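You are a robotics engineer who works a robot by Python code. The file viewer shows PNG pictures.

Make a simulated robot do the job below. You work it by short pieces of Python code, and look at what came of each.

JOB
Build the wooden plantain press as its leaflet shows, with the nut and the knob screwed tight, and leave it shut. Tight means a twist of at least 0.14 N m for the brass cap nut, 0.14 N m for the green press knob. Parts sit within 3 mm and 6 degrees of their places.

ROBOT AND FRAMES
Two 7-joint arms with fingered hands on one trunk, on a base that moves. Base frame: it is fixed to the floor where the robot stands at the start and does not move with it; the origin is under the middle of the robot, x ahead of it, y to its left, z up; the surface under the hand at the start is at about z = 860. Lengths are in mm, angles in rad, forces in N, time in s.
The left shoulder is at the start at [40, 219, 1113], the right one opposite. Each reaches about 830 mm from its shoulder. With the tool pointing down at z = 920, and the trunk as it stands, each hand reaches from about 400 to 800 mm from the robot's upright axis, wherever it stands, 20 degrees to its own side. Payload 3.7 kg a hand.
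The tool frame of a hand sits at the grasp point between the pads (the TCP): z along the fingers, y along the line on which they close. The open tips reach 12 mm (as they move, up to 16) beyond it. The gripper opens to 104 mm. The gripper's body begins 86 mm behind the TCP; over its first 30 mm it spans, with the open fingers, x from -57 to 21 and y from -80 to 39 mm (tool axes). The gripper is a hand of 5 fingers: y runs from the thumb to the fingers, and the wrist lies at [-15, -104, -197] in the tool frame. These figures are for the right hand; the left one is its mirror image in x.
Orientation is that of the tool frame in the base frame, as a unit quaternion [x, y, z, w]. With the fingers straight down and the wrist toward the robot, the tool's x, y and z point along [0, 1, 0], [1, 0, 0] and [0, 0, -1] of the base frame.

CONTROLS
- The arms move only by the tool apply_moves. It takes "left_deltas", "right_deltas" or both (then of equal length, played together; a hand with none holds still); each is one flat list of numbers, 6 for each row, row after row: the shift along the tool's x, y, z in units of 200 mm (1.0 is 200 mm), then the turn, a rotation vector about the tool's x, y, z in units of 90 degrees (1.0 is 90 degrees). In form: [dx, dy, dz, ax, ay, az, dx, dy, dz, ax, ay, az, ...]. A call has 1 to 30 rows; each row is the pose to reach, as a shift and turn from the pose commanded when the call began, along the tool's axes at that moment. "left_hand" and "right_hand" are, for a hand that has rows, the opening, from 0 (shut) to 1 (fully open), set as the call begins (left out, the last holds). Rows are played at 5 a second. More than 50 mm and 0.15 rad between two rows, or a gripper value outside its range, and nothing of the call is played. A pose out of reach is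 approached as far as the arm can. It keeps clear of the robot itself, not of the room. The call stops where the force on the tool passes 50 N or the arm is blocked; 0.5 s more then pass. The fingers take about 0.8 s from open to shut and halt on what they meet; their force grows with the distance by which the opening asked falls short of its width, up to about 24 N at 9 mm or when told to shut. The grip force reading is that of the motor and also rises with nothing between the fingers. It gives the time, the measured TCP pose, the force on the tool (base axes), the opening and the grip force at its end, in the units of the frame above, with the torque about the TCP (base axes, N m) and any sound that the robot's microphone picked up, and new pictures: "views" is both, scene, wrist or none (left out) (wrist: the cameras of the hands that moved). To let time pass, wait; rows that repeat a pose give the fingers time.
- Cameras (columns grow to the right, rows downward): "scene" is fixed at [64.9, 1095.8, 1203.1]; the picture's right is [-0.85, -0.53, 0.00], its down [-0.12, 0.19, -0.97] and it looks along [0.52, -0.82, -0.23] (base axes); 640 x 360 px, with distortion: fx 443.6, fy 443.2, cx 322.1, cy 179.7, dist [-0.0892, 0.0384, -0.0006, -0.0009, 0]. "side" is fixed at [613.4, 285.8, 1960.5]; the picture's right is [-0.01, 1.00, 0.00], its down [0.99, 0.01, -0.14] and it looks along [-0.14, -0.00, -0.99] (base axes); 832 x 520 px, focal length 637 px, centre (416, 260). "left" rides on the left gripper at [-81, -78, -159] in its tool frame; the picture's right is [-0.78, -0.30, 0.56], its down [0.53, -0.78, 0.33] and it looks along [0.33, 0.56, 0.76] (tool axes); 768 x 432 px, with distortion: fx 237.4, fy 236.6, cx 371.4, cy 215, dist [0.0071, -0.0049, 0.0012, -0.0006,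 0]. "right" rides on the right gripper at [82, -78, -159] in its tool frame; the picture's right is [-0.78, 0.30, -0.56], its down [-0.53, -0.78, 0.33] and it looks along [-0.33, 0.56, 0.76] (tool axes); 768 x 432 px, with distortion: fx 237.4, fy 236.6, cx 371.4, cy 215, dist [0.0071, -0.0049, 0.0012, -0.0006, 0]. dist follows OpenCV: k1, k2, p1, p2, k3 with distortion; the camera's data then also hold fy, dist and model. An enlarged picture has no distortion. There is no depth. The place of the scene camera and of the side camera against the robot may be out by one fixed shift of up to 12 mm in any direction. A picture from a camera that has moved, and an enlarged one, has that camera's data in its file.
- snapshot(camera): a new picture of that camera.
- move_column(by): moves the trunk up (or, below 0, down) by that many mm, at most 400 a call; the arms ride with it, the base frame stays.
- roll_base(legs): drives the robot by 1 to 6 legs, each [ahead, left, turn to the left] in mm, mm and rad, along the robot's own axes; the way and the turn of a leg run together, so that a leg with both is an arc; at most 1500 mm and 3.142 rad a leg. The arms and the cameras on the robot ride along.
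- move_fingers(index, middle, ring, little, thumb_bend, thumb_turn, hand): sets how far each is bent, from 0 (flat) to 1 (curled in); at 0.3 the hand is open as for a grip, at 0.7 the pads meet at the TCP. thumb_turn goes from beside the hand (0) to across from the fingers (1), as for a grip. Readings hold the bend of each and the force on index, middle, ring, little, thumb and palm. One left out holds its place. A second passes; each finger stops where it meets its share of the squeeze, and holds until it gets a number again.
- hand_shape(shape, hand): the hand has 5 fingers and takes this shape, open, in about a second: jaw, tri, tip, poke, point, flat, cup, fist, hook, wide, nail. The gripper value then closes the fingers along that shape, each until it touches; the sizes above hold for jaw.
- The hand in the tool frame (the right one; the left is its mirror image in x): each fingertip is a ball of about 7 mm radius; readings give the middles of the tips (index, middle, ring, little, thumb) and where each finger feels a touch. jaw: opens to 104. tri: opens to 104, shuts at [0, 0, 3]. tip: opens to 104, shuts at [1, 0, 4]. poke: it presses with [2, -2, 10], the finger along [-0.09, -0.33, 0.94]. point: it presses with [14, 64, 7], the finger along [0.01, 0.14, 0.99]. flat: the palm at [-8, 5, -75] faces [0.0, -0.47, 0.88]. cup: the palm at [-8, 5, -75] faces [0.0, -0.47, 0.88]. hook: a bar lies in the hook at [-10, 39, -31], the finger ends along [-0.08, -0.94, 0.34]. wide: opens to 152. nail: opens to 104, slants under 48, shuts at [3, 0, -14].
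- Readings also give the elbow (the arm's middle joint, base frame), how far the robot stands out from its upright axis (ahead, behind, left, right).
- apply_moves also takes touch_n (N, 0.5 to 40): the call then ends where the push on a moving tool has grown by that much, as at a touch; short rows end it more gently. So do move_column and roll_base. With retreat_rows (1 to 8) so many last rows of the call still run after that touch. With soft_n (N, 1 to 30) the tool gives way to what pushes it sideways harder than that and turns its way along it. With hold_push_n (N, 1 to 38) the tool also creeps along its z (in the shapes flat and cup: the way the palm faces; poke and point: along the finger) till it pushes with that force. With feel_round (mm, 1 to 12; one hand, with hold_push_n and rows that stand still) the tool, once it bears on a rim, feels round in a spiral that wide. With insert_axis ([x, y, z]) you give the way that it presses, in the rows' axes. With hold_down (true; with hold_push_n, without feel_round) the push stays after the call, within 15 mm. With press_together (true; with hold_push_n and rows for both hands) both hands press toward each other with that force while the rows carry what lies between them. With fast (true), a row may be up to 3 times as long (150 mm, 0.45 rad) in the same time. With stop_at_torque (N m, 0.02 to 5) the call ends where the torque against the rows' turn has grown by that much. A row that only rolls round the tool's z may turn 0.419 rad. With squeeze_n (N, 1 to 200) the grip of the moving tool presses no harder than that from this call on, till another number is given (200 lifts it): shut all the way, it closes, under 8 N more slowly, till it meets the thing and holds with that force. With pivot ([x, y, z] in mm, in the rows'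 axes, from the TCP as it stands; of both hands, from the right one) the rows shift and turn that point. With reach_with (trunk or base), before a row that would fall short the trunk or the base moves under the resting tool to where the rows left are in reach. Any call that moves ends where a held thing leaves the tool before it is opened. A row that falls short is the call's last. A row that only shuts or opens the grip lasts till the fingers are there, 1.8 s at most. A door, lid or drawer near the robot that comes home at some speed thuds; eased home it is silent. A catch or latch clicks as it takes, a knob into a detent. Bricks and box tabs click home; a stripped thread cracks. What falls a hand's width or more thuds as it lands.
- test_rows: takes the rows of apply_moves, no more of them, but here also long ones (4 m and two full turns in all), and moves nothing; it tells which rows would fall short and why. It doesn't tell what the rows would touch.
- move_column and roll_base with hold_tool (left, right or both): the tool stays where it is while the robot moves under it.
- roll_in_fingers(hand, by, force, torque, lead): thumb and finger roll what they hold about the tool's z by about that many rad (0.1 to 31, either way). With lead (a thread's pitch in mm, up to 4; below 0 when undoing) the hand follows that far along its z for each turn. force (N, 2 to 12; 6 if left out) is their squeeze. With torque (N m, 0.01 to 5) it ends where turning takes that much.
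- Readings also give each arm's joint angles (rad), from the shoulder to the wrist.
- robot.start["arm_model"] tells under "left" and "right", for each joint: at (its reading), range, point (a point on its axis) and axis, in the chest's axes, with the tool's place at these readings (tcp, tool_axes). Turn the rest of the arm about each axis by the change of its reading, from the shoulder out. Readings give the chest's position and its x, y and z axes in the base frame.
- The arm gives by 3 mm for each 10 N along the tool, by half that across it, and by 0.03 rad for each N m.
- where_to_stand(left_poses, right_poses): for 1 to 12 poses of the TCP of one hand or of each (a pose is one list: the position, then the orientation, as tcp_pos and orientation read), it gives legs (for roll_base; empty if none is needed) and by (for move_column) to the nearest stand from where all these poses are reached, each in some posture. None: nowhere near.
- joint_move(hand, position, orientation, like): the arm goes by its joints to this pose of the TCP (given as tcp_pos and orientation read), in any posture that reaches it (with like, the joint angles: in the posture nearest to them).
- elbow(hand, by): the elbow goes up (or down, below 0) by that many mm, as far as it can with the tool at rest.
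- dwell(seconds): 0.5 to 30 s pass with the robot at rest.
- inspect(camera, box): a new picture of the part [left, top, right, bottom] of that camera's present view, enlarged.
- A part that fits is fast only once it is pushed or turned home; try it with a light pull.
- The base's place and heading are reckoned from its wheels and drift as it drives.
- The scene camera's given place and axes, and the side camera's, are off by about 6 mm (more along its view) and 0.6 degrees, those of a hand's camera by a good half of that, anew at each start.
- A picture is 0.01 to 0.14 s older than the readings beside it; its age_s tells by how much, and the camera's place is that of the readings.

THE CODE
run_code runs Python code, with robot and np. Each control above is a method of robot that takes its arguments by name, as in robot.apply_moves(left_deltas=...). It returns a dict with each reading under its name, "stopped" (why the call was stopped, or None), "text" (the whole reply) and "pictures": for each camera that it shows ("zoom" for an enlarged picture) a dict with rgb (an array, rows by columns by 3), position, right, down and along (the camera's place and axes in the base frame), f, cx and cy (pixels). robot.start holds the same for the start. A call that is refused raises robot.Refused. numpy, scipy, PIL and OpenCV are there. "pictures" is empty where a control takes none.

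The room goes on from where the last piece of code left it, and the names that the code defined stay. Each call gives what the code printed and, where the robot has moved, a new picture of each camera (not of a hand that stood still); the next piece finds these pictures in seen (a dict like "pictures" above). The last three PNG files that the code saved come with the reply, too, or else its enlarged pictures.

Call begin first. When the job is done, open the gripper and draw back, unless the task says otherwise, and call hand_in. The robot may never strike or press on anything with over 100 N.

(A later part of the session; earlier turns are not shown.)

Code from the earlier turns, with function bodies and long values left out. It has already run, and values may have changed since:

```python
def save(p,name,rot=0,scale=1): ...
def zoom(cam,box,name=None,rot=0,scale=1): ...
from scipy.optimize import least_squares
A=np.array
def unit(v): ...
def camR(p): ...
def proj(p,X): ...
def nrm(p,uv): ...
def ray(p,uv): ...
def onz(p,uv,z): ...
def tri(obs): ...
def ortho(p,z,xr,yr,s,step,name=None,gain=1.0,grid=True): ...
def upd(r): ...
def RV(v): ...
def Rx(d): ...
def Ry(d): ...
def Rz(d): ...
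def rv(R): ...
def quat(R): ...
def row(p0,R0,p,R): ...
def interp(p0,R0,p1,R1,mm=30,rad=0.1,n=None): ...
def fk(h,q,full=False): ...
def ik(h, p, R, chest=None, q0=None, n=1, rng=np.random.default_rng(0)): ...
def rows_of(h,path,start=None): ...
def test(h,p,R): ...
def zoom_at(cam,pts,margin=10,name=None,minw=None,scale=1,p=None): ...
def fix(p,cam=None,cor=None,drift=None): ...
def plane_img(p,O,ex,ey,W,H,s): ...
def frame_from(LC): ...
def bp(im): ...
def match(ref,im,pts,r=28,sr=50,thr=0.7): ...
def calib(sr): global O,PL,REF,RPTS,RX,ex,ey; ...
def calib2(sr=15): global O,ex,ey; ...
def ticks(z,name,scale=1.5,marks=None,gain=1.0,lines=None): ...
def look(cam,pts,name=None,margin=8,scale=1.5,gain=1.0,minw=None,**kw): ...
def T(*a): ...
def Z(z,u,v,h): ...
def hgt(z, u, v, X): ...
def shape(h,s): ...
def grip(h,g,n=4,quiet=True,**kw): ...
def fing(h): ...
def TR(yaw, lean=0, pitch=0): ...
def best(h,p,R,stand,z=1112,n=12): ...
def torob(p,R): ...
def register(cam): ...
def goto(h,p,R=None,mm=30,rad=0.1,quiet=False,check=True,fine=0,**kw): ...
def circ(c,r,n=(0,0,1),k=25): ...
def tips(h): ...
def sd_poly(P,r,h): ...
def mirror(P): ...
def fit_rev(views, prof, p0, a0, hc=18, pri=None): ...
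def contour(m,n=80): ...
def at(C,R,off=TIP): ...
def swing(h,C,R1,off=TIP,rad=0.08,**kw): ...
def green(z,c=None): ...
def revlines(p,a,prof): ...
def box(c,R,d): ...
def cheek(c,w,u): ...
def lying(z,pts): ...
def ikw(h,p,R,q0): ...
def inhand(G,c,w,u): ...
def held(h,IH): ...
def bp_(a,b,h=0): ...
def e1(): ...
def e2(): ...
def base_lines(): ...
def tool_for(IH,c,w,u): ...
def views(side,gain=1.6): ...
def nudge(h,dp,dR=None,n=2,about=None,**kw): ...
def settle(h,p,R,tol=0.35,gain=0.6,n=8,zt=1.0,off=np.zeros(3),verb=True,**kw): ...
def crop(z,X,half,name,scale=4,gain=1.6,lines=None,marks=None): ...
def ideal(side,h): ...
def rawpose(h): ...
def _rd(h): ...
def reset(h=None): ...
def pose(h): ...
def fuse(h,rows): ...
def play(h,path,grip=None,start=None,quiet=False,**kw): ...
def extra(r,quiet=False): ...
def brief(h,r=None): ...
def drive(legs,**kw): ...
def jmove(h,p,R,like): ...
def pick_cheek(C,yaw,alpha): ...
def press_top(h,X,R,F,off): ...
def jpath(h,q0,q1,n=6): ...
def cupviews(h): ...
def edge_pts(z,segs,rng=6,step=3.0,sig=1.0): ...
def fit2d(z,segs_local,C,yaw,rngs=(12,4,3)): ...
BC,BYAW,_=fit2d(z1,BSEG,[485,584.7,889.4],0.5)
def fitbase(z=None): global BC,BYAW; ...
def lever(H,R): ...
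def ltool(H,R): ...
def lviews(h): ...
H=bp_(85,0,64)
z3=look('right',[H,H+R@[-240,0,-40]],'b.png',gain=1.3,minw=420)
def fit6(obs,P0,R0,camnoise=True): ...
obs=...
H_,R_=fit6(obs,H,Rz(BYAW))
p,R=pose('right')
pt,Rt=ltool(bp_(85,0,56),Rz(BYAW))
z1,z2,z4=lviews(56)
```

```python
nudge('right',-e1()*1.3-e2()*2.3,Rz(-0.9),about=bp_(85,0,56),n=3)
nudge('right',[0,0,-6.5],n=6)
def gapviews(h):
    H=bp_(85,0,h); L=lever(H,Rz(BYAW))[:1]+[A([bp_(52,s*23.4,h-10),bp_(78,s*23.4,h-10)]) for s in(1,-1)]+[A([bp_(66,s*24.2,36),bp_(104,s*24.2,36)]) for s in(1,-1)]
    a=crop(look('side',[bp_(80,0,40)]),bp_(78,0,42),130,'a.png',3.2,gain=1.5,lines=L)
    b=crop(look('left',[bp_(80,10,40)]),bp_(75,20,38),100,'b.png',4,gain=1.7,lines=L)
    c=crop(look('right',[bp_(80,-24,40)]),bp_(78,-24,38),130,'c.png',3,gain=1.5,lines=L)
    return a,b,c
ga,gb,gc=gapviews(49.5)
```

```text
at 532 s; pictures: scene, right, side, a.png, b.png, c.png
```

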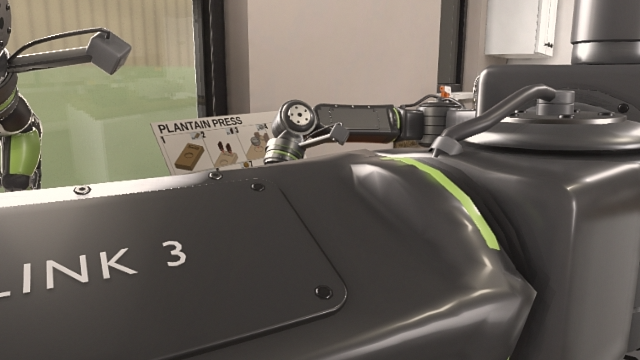

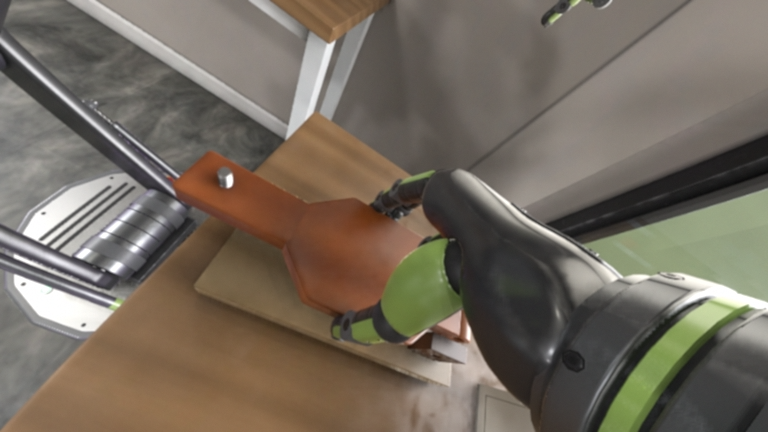

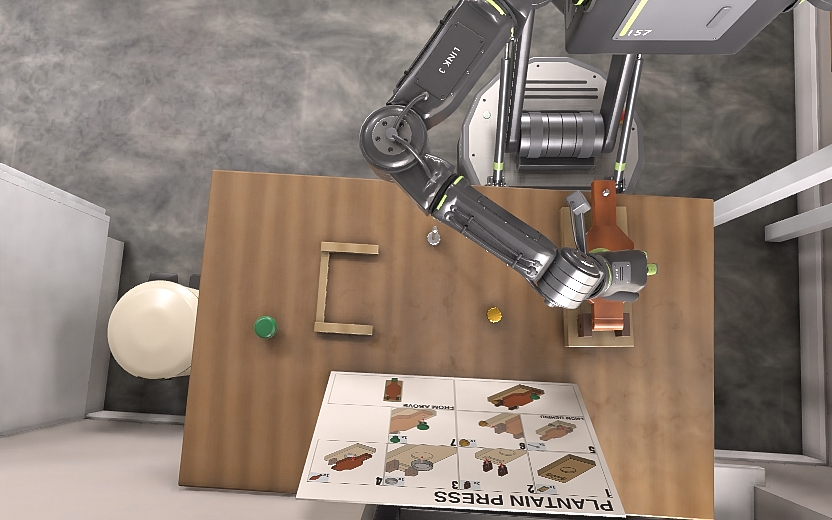

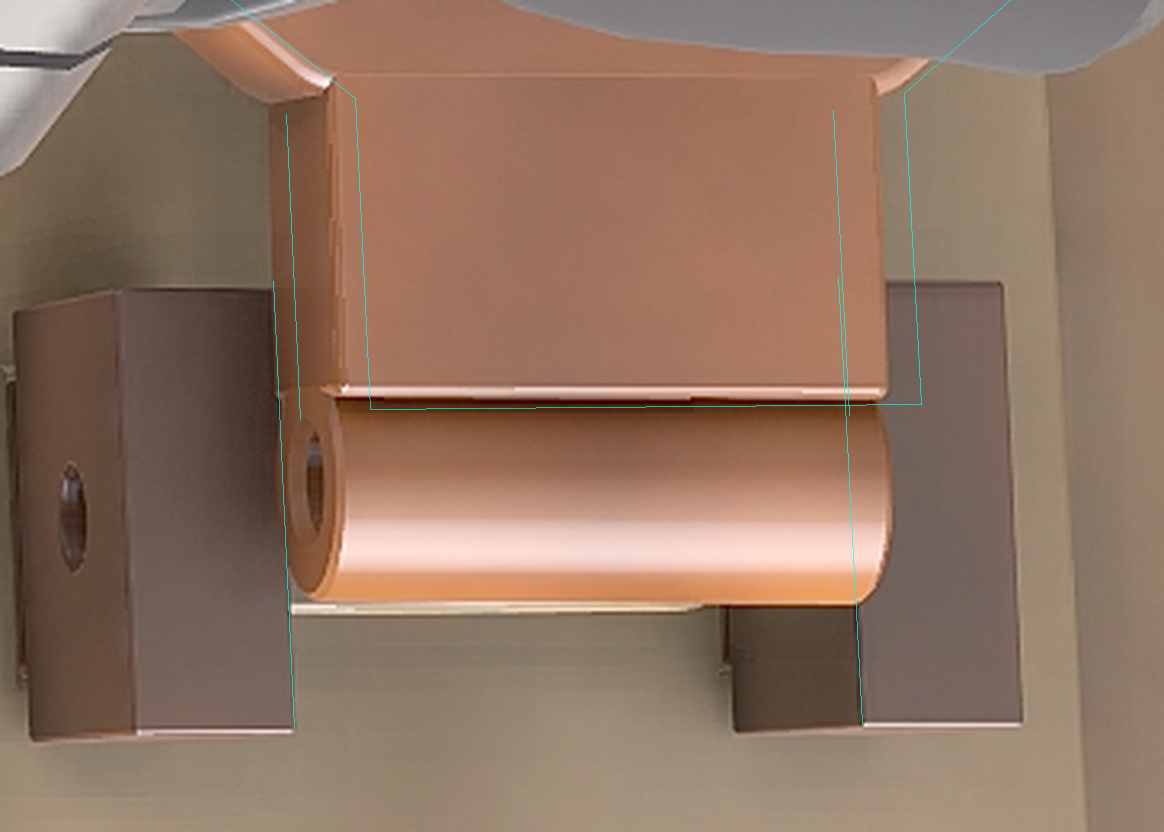

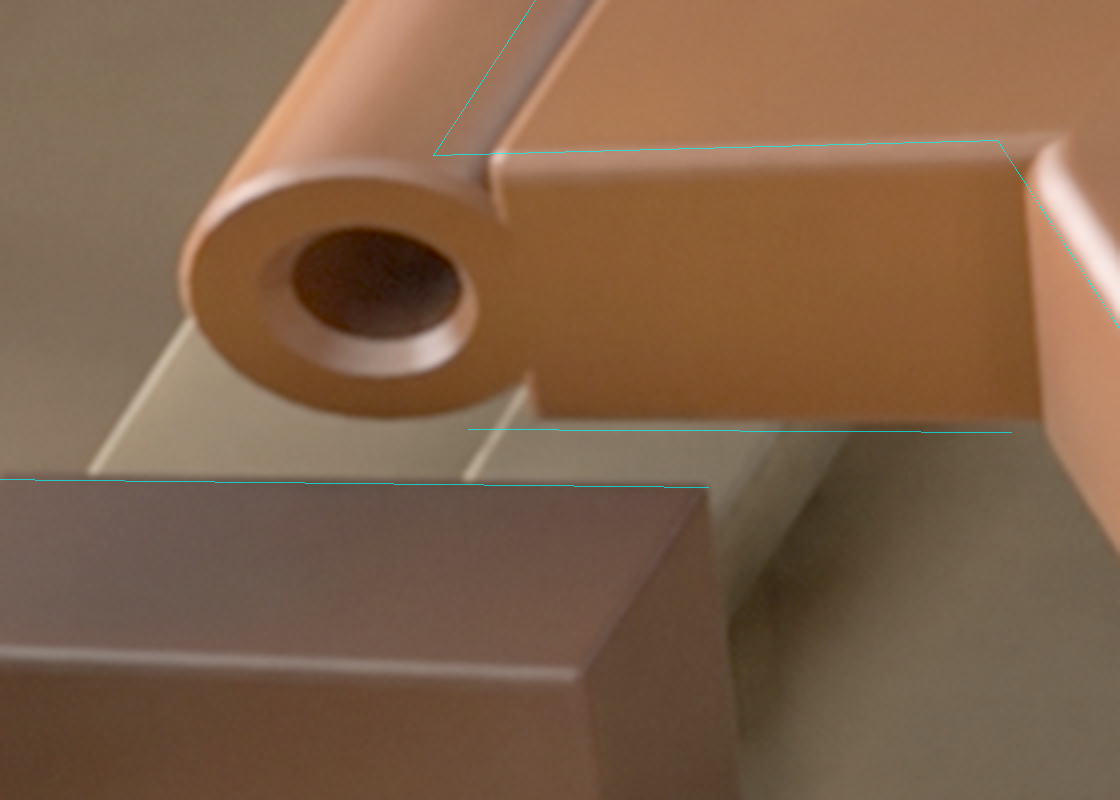

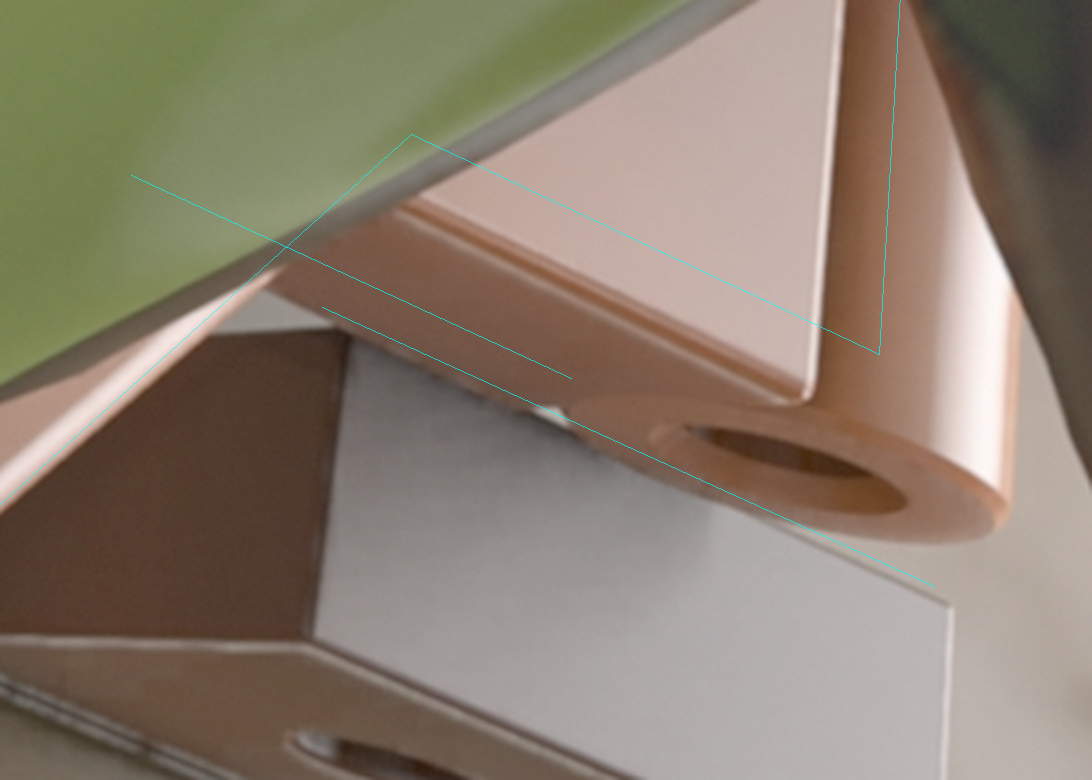

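```python
nudge('right',e1()*1.2+e2()*2.0,Rz(0.3),about=bp_(85,0,48),n=5); fing('right')
ga,gb,gc=gapviews(48)
```

```text
tri 85.7 [0.37, 0.37, 1.0, 1.0, 0.4, 0.99] [[9.8, 48.9, 4.6], [-9.2, 49.8, 3.6], [-25.9, -4.4, -64.6], [-37.9, -6.2, -71.2], [-1.2, -49.6, 2.6]]
at 534 s; pictures: scene, side, a.png, b.png, c.png
```

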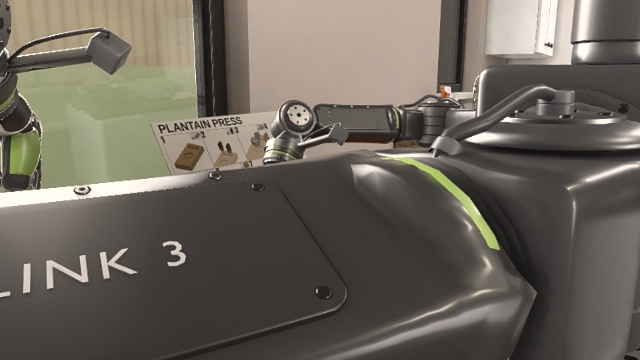

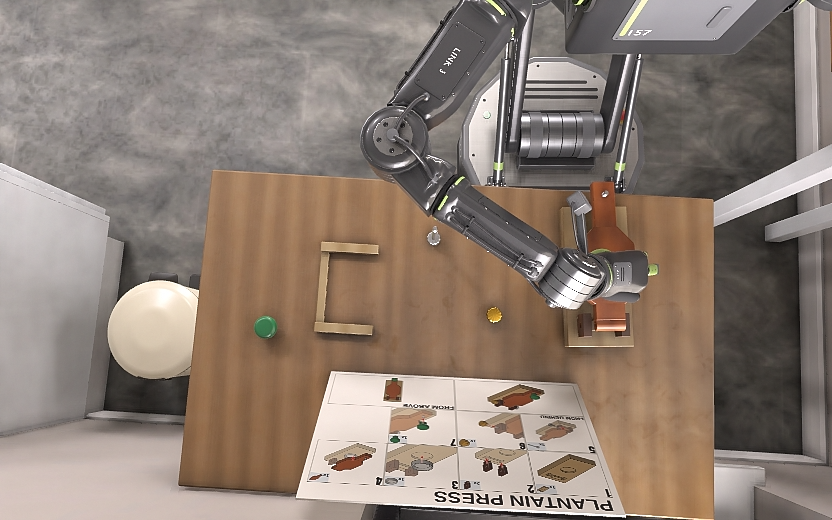

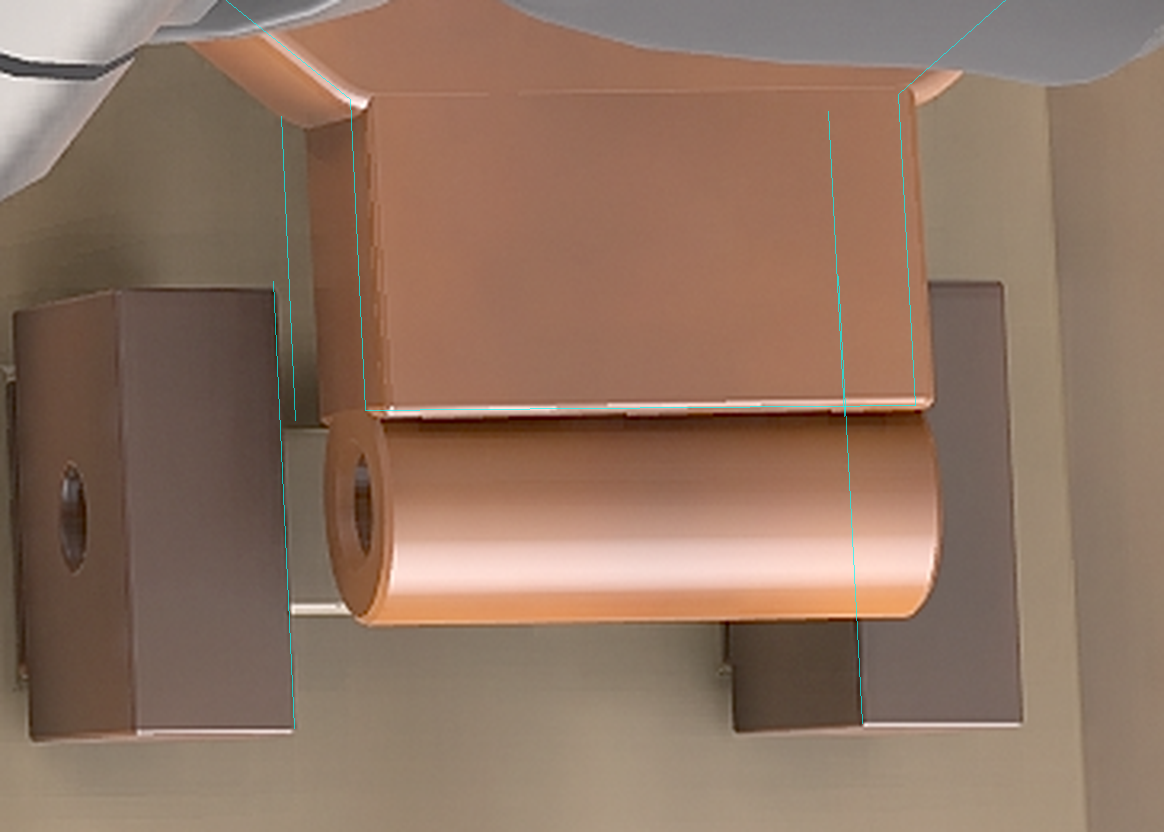

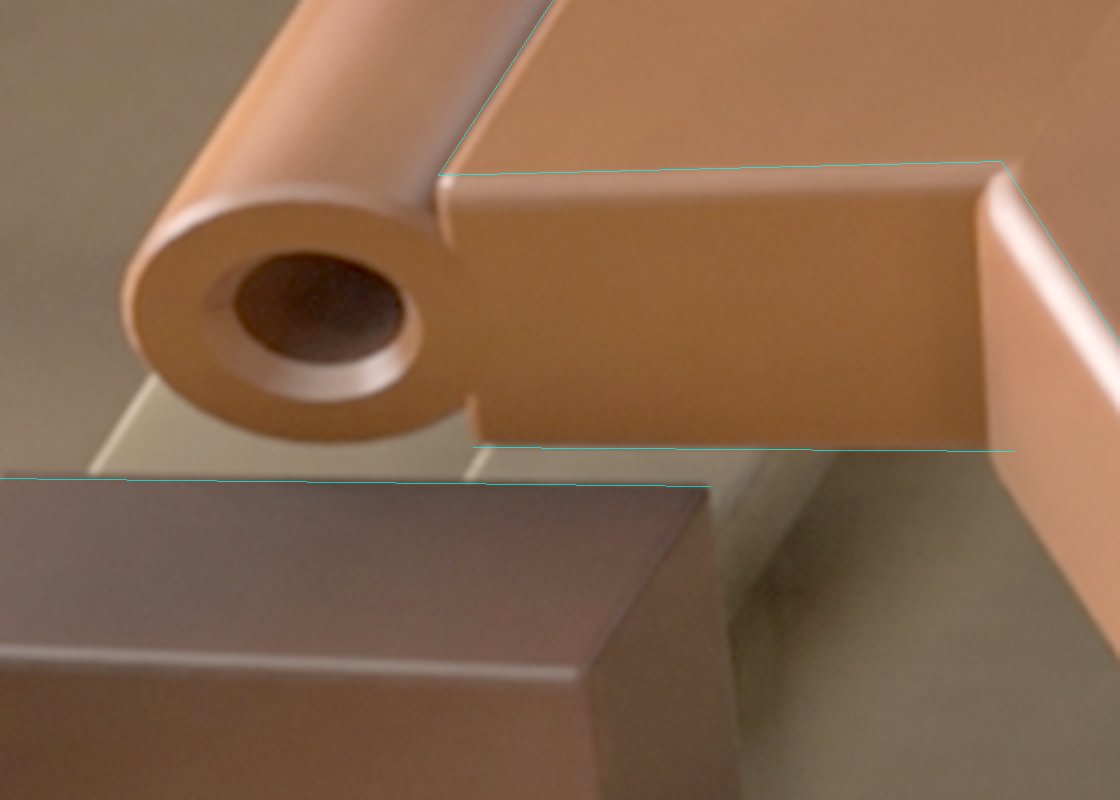

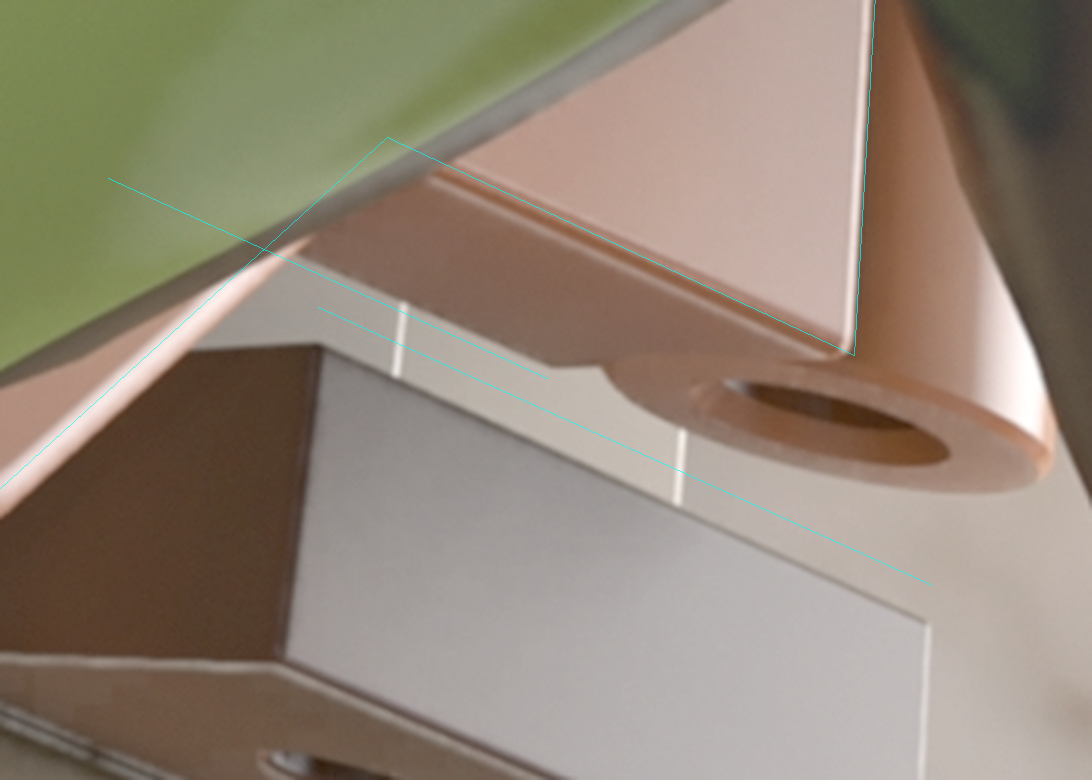

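```python
def Rax(a,d): return RV(unit(a)*np.radians(d))
nudge('right',e2()*0.3,Rax(e1(),6),about=bp_(85,1.5,39.2),n=8)
nudge('right',[0,0,-3.2],n=5)
ga,gb,gc=gapviews(46)
```

```text
at 537 s; pictures: scene, right, side, a.png, b.png, c.png
```

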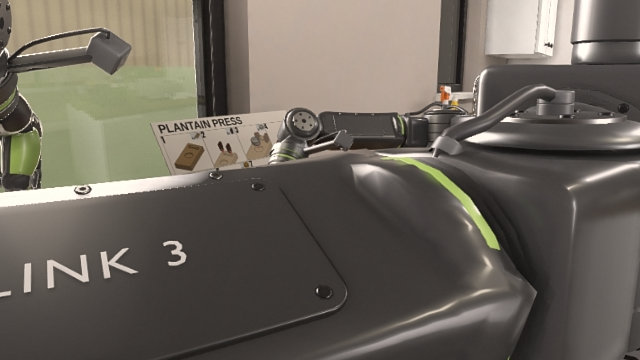

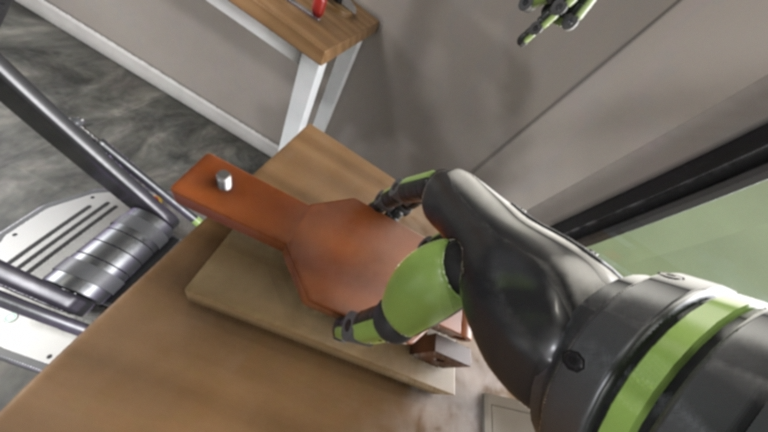

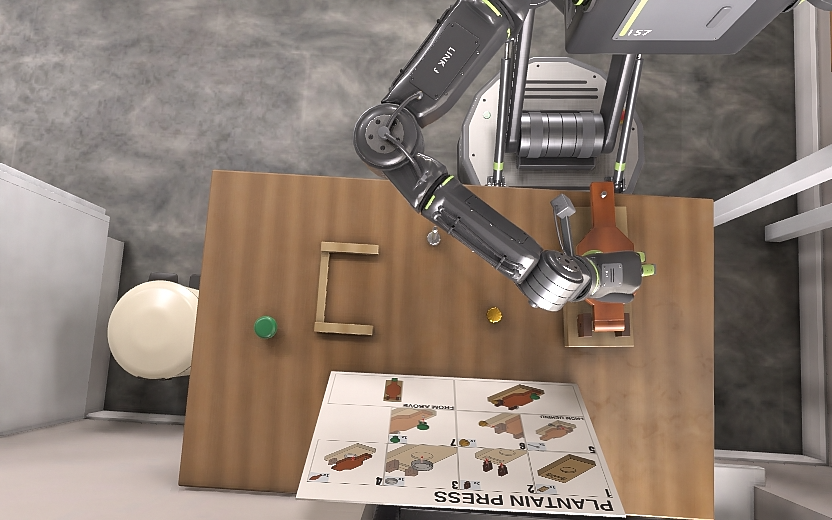

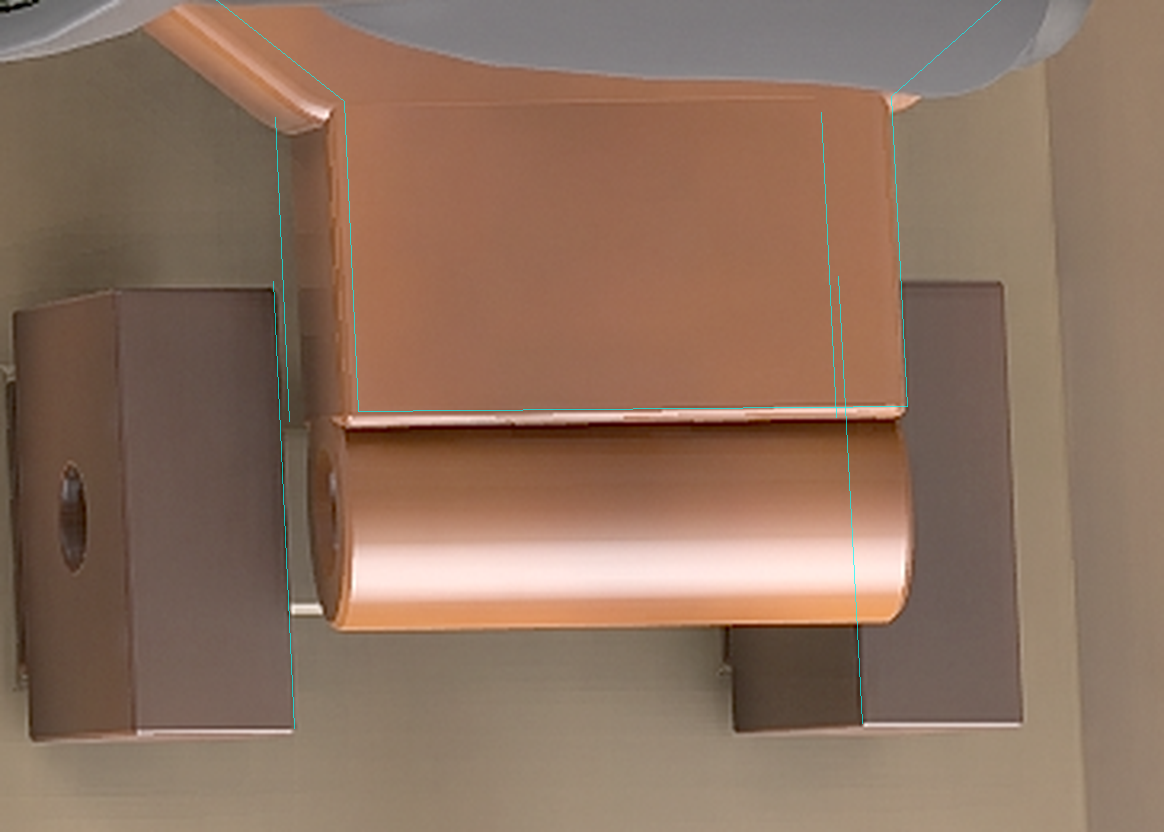

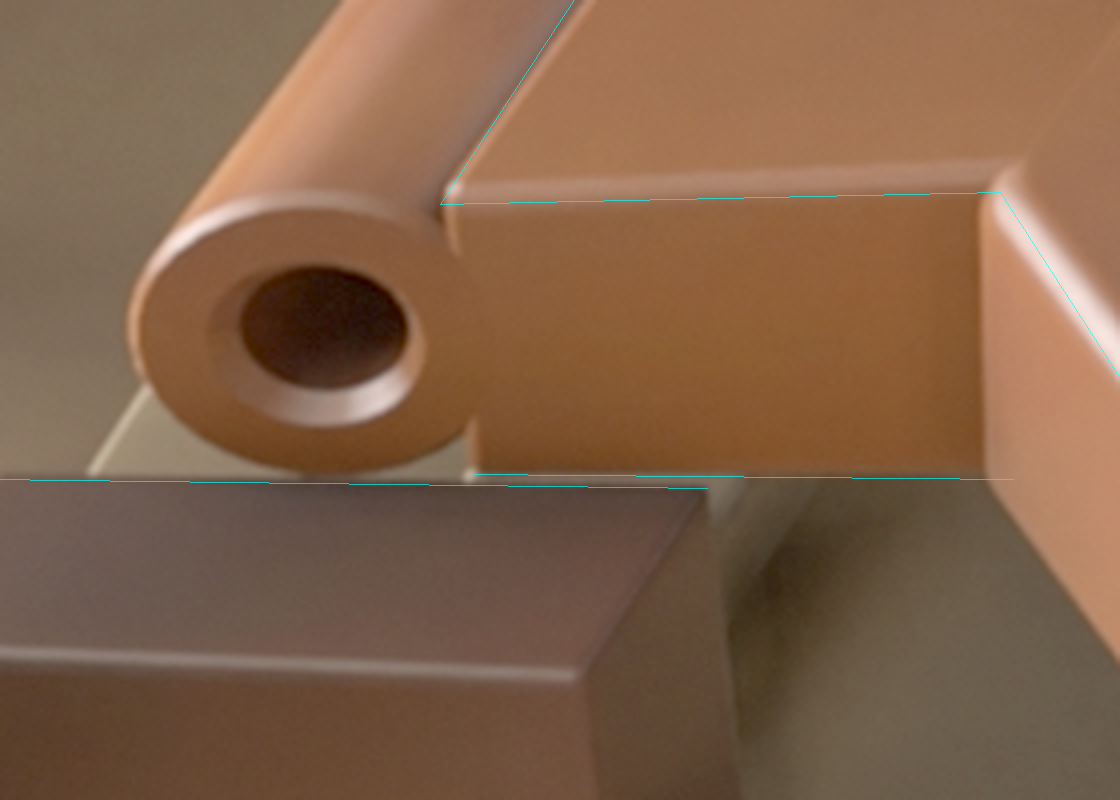

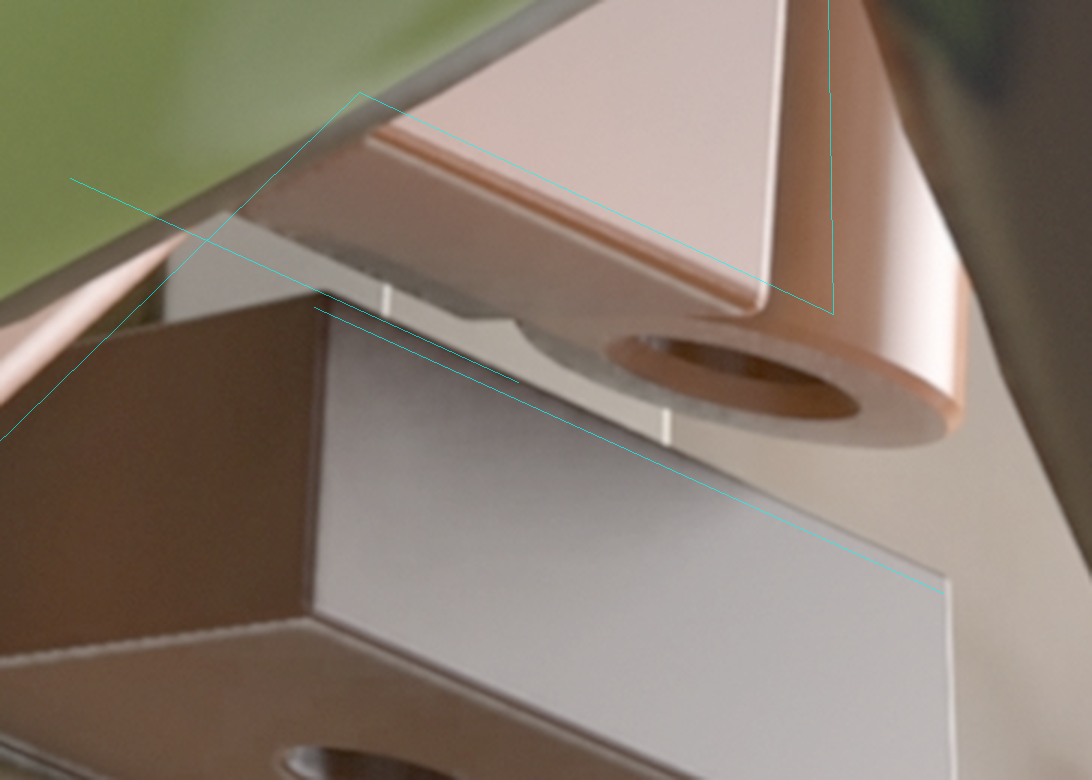

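```python
nudge('right',-e2()*3.2+[0,0,0.3],n=6); brief('right')
nudge('right',[0,0,0],Rax(e1(),-6),about=bp_(85,-23.5,33),n=10); brief('right')
ga,gb,gc=gapviews(42.5)
```

```text
right t 538.1 p [471.5  579.07 941.38] z [-0.16  0.12 -0.98] y [-0.01  0.99  0.12] F [0.1, 0.7, -2.6] M [-0.05, -0.02, 0.11] open 84.3 gf 18.1 ff [6.6, 11.6, 0.1, 0.0, 17.4, 0.0] 
right t 540.5 p [471.32 580.94 939.39] z [-0.16  0.01 -0.99] y [-0.01  1.    0.02] F [0.2, 0.8, -2.6] M [0.0, -0.03, 0.06] open 84.5 gf 18.1 ff [6.7, 11.5, 0.0, 0.0, 17.3, 0.0]
at 540 s; pictures: scene, right, side, a.png, b.png, c.png
```

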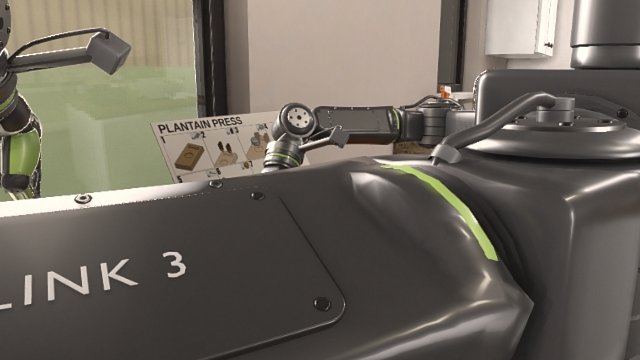

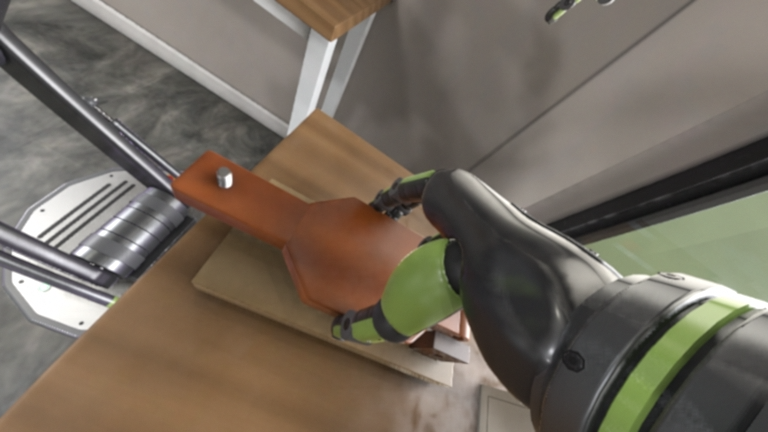

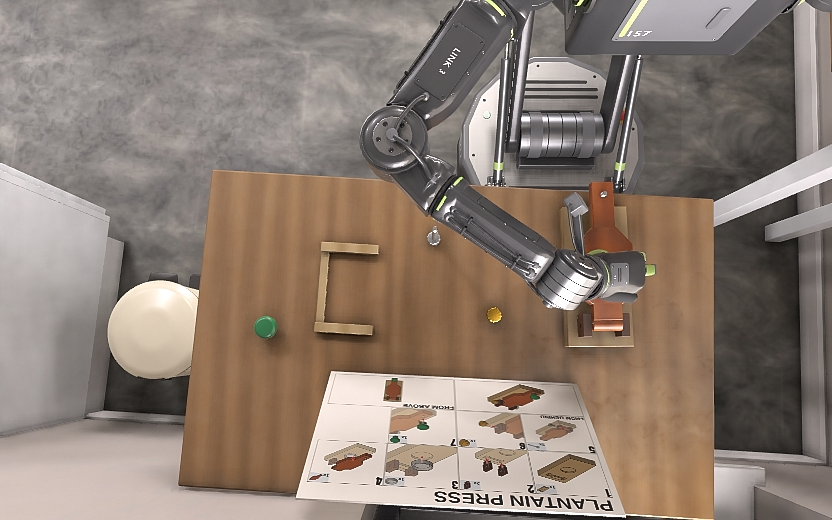

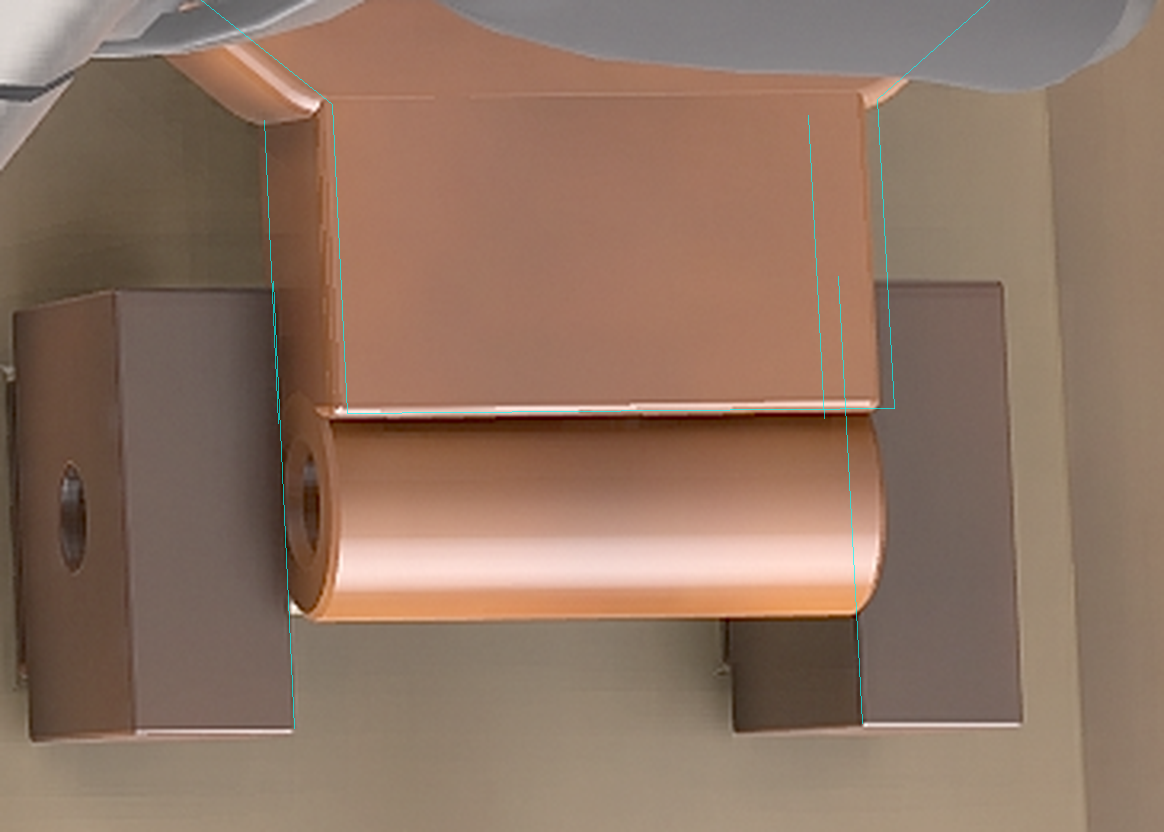

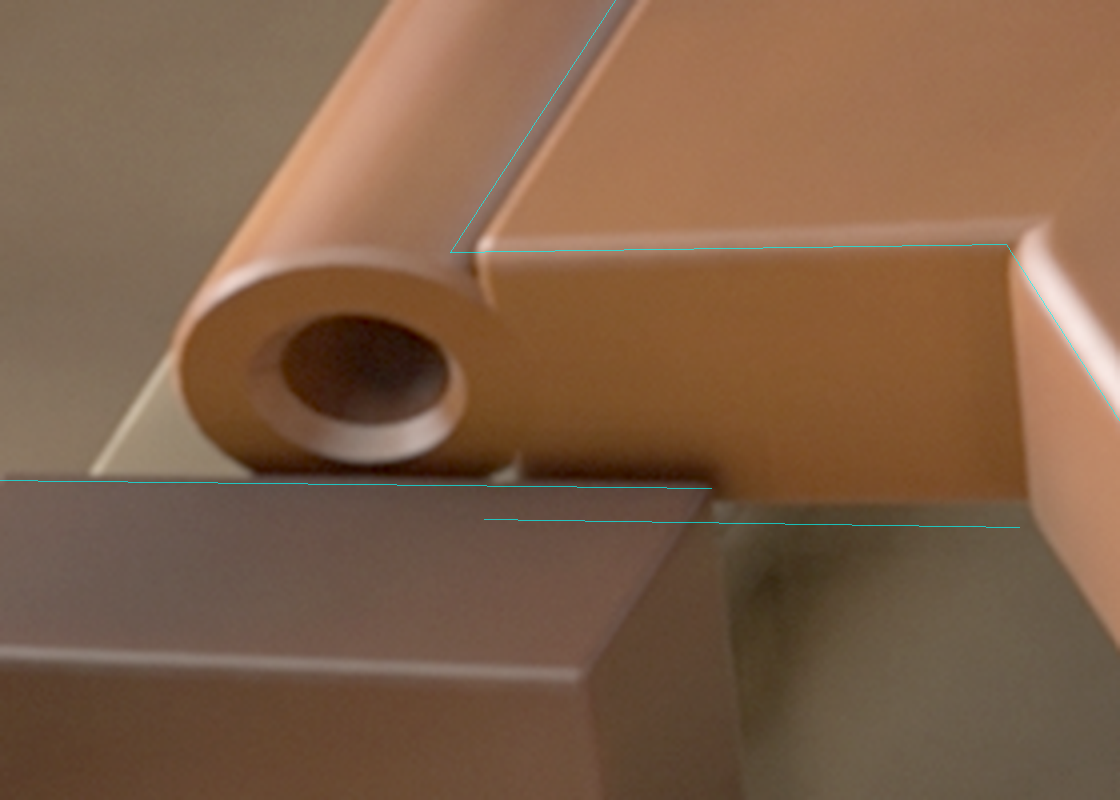

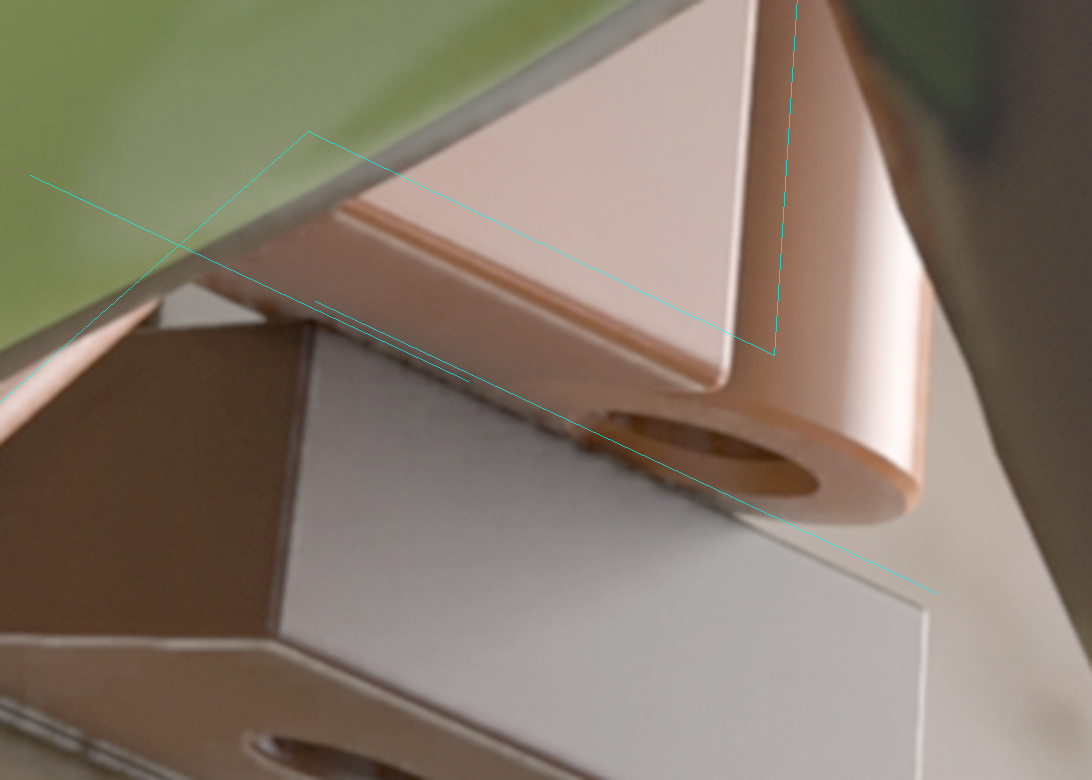

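```python
brief('right'); brief('left')
```

```text
right t 540.5 p [471.32 580.94 939.39] z [-0.16  0.01 -0.99] y [-0.01  1.    0.02] F [0.2, 0.8, -2.6] M [0.0, -0.03, 0.06] open 84.5 gf 18.1 ff [6.7, 11.5, 0.0, 0.0, 17.3, 0.0] 
left t 540.5 p [ 539.56  899.87 1080.17] z [ 0.15 -0.09 -0.98] y [ 0.85 -0.49  0.17] F [-0.3, 0.4, 0.2] M [0.0, -0.01, 0.05] open 0.0 gf 0.1 ff [0.1, 0.1, 0.0, 0.0, 0.0, 0.0]
at 540 s; pictures: none, as the robot has not moved
```

```python
r=nudge('right',0.7*e2(),n=2); brief('right')
r=nudge('right',[0,0,-10],n=8,touch_n=2.0); brief('right')
z1,z2,z4=lviews(33)
```

```text
right t 541.0 p [471.2  581.53 939.41] z [-0.16  0.01 -0.99] y [-0.01  1.    0.02] F [0.3, 0.5, -2.5] M [-0.02, 0.02, 0.04] open 84.5 gf 18.0 ff [6.8, 11.2, 0.0, 0.1, 17.4, 0.0] 
right t 543.0 p [471.48 581.28 929.29] z [-0.16  0.02 -0.99] y [-0.01  1.    0.02] F [-1.2, 1.0, -2.2] M [0.01, -0.05, 0.06] open 84.5 gf 18.4 ff [6.9, 11.1, 0.1, 0.1, 17.3, 0.1]
at 543 s; pictures: scene, right, side, a.png, b.png, c.png
```

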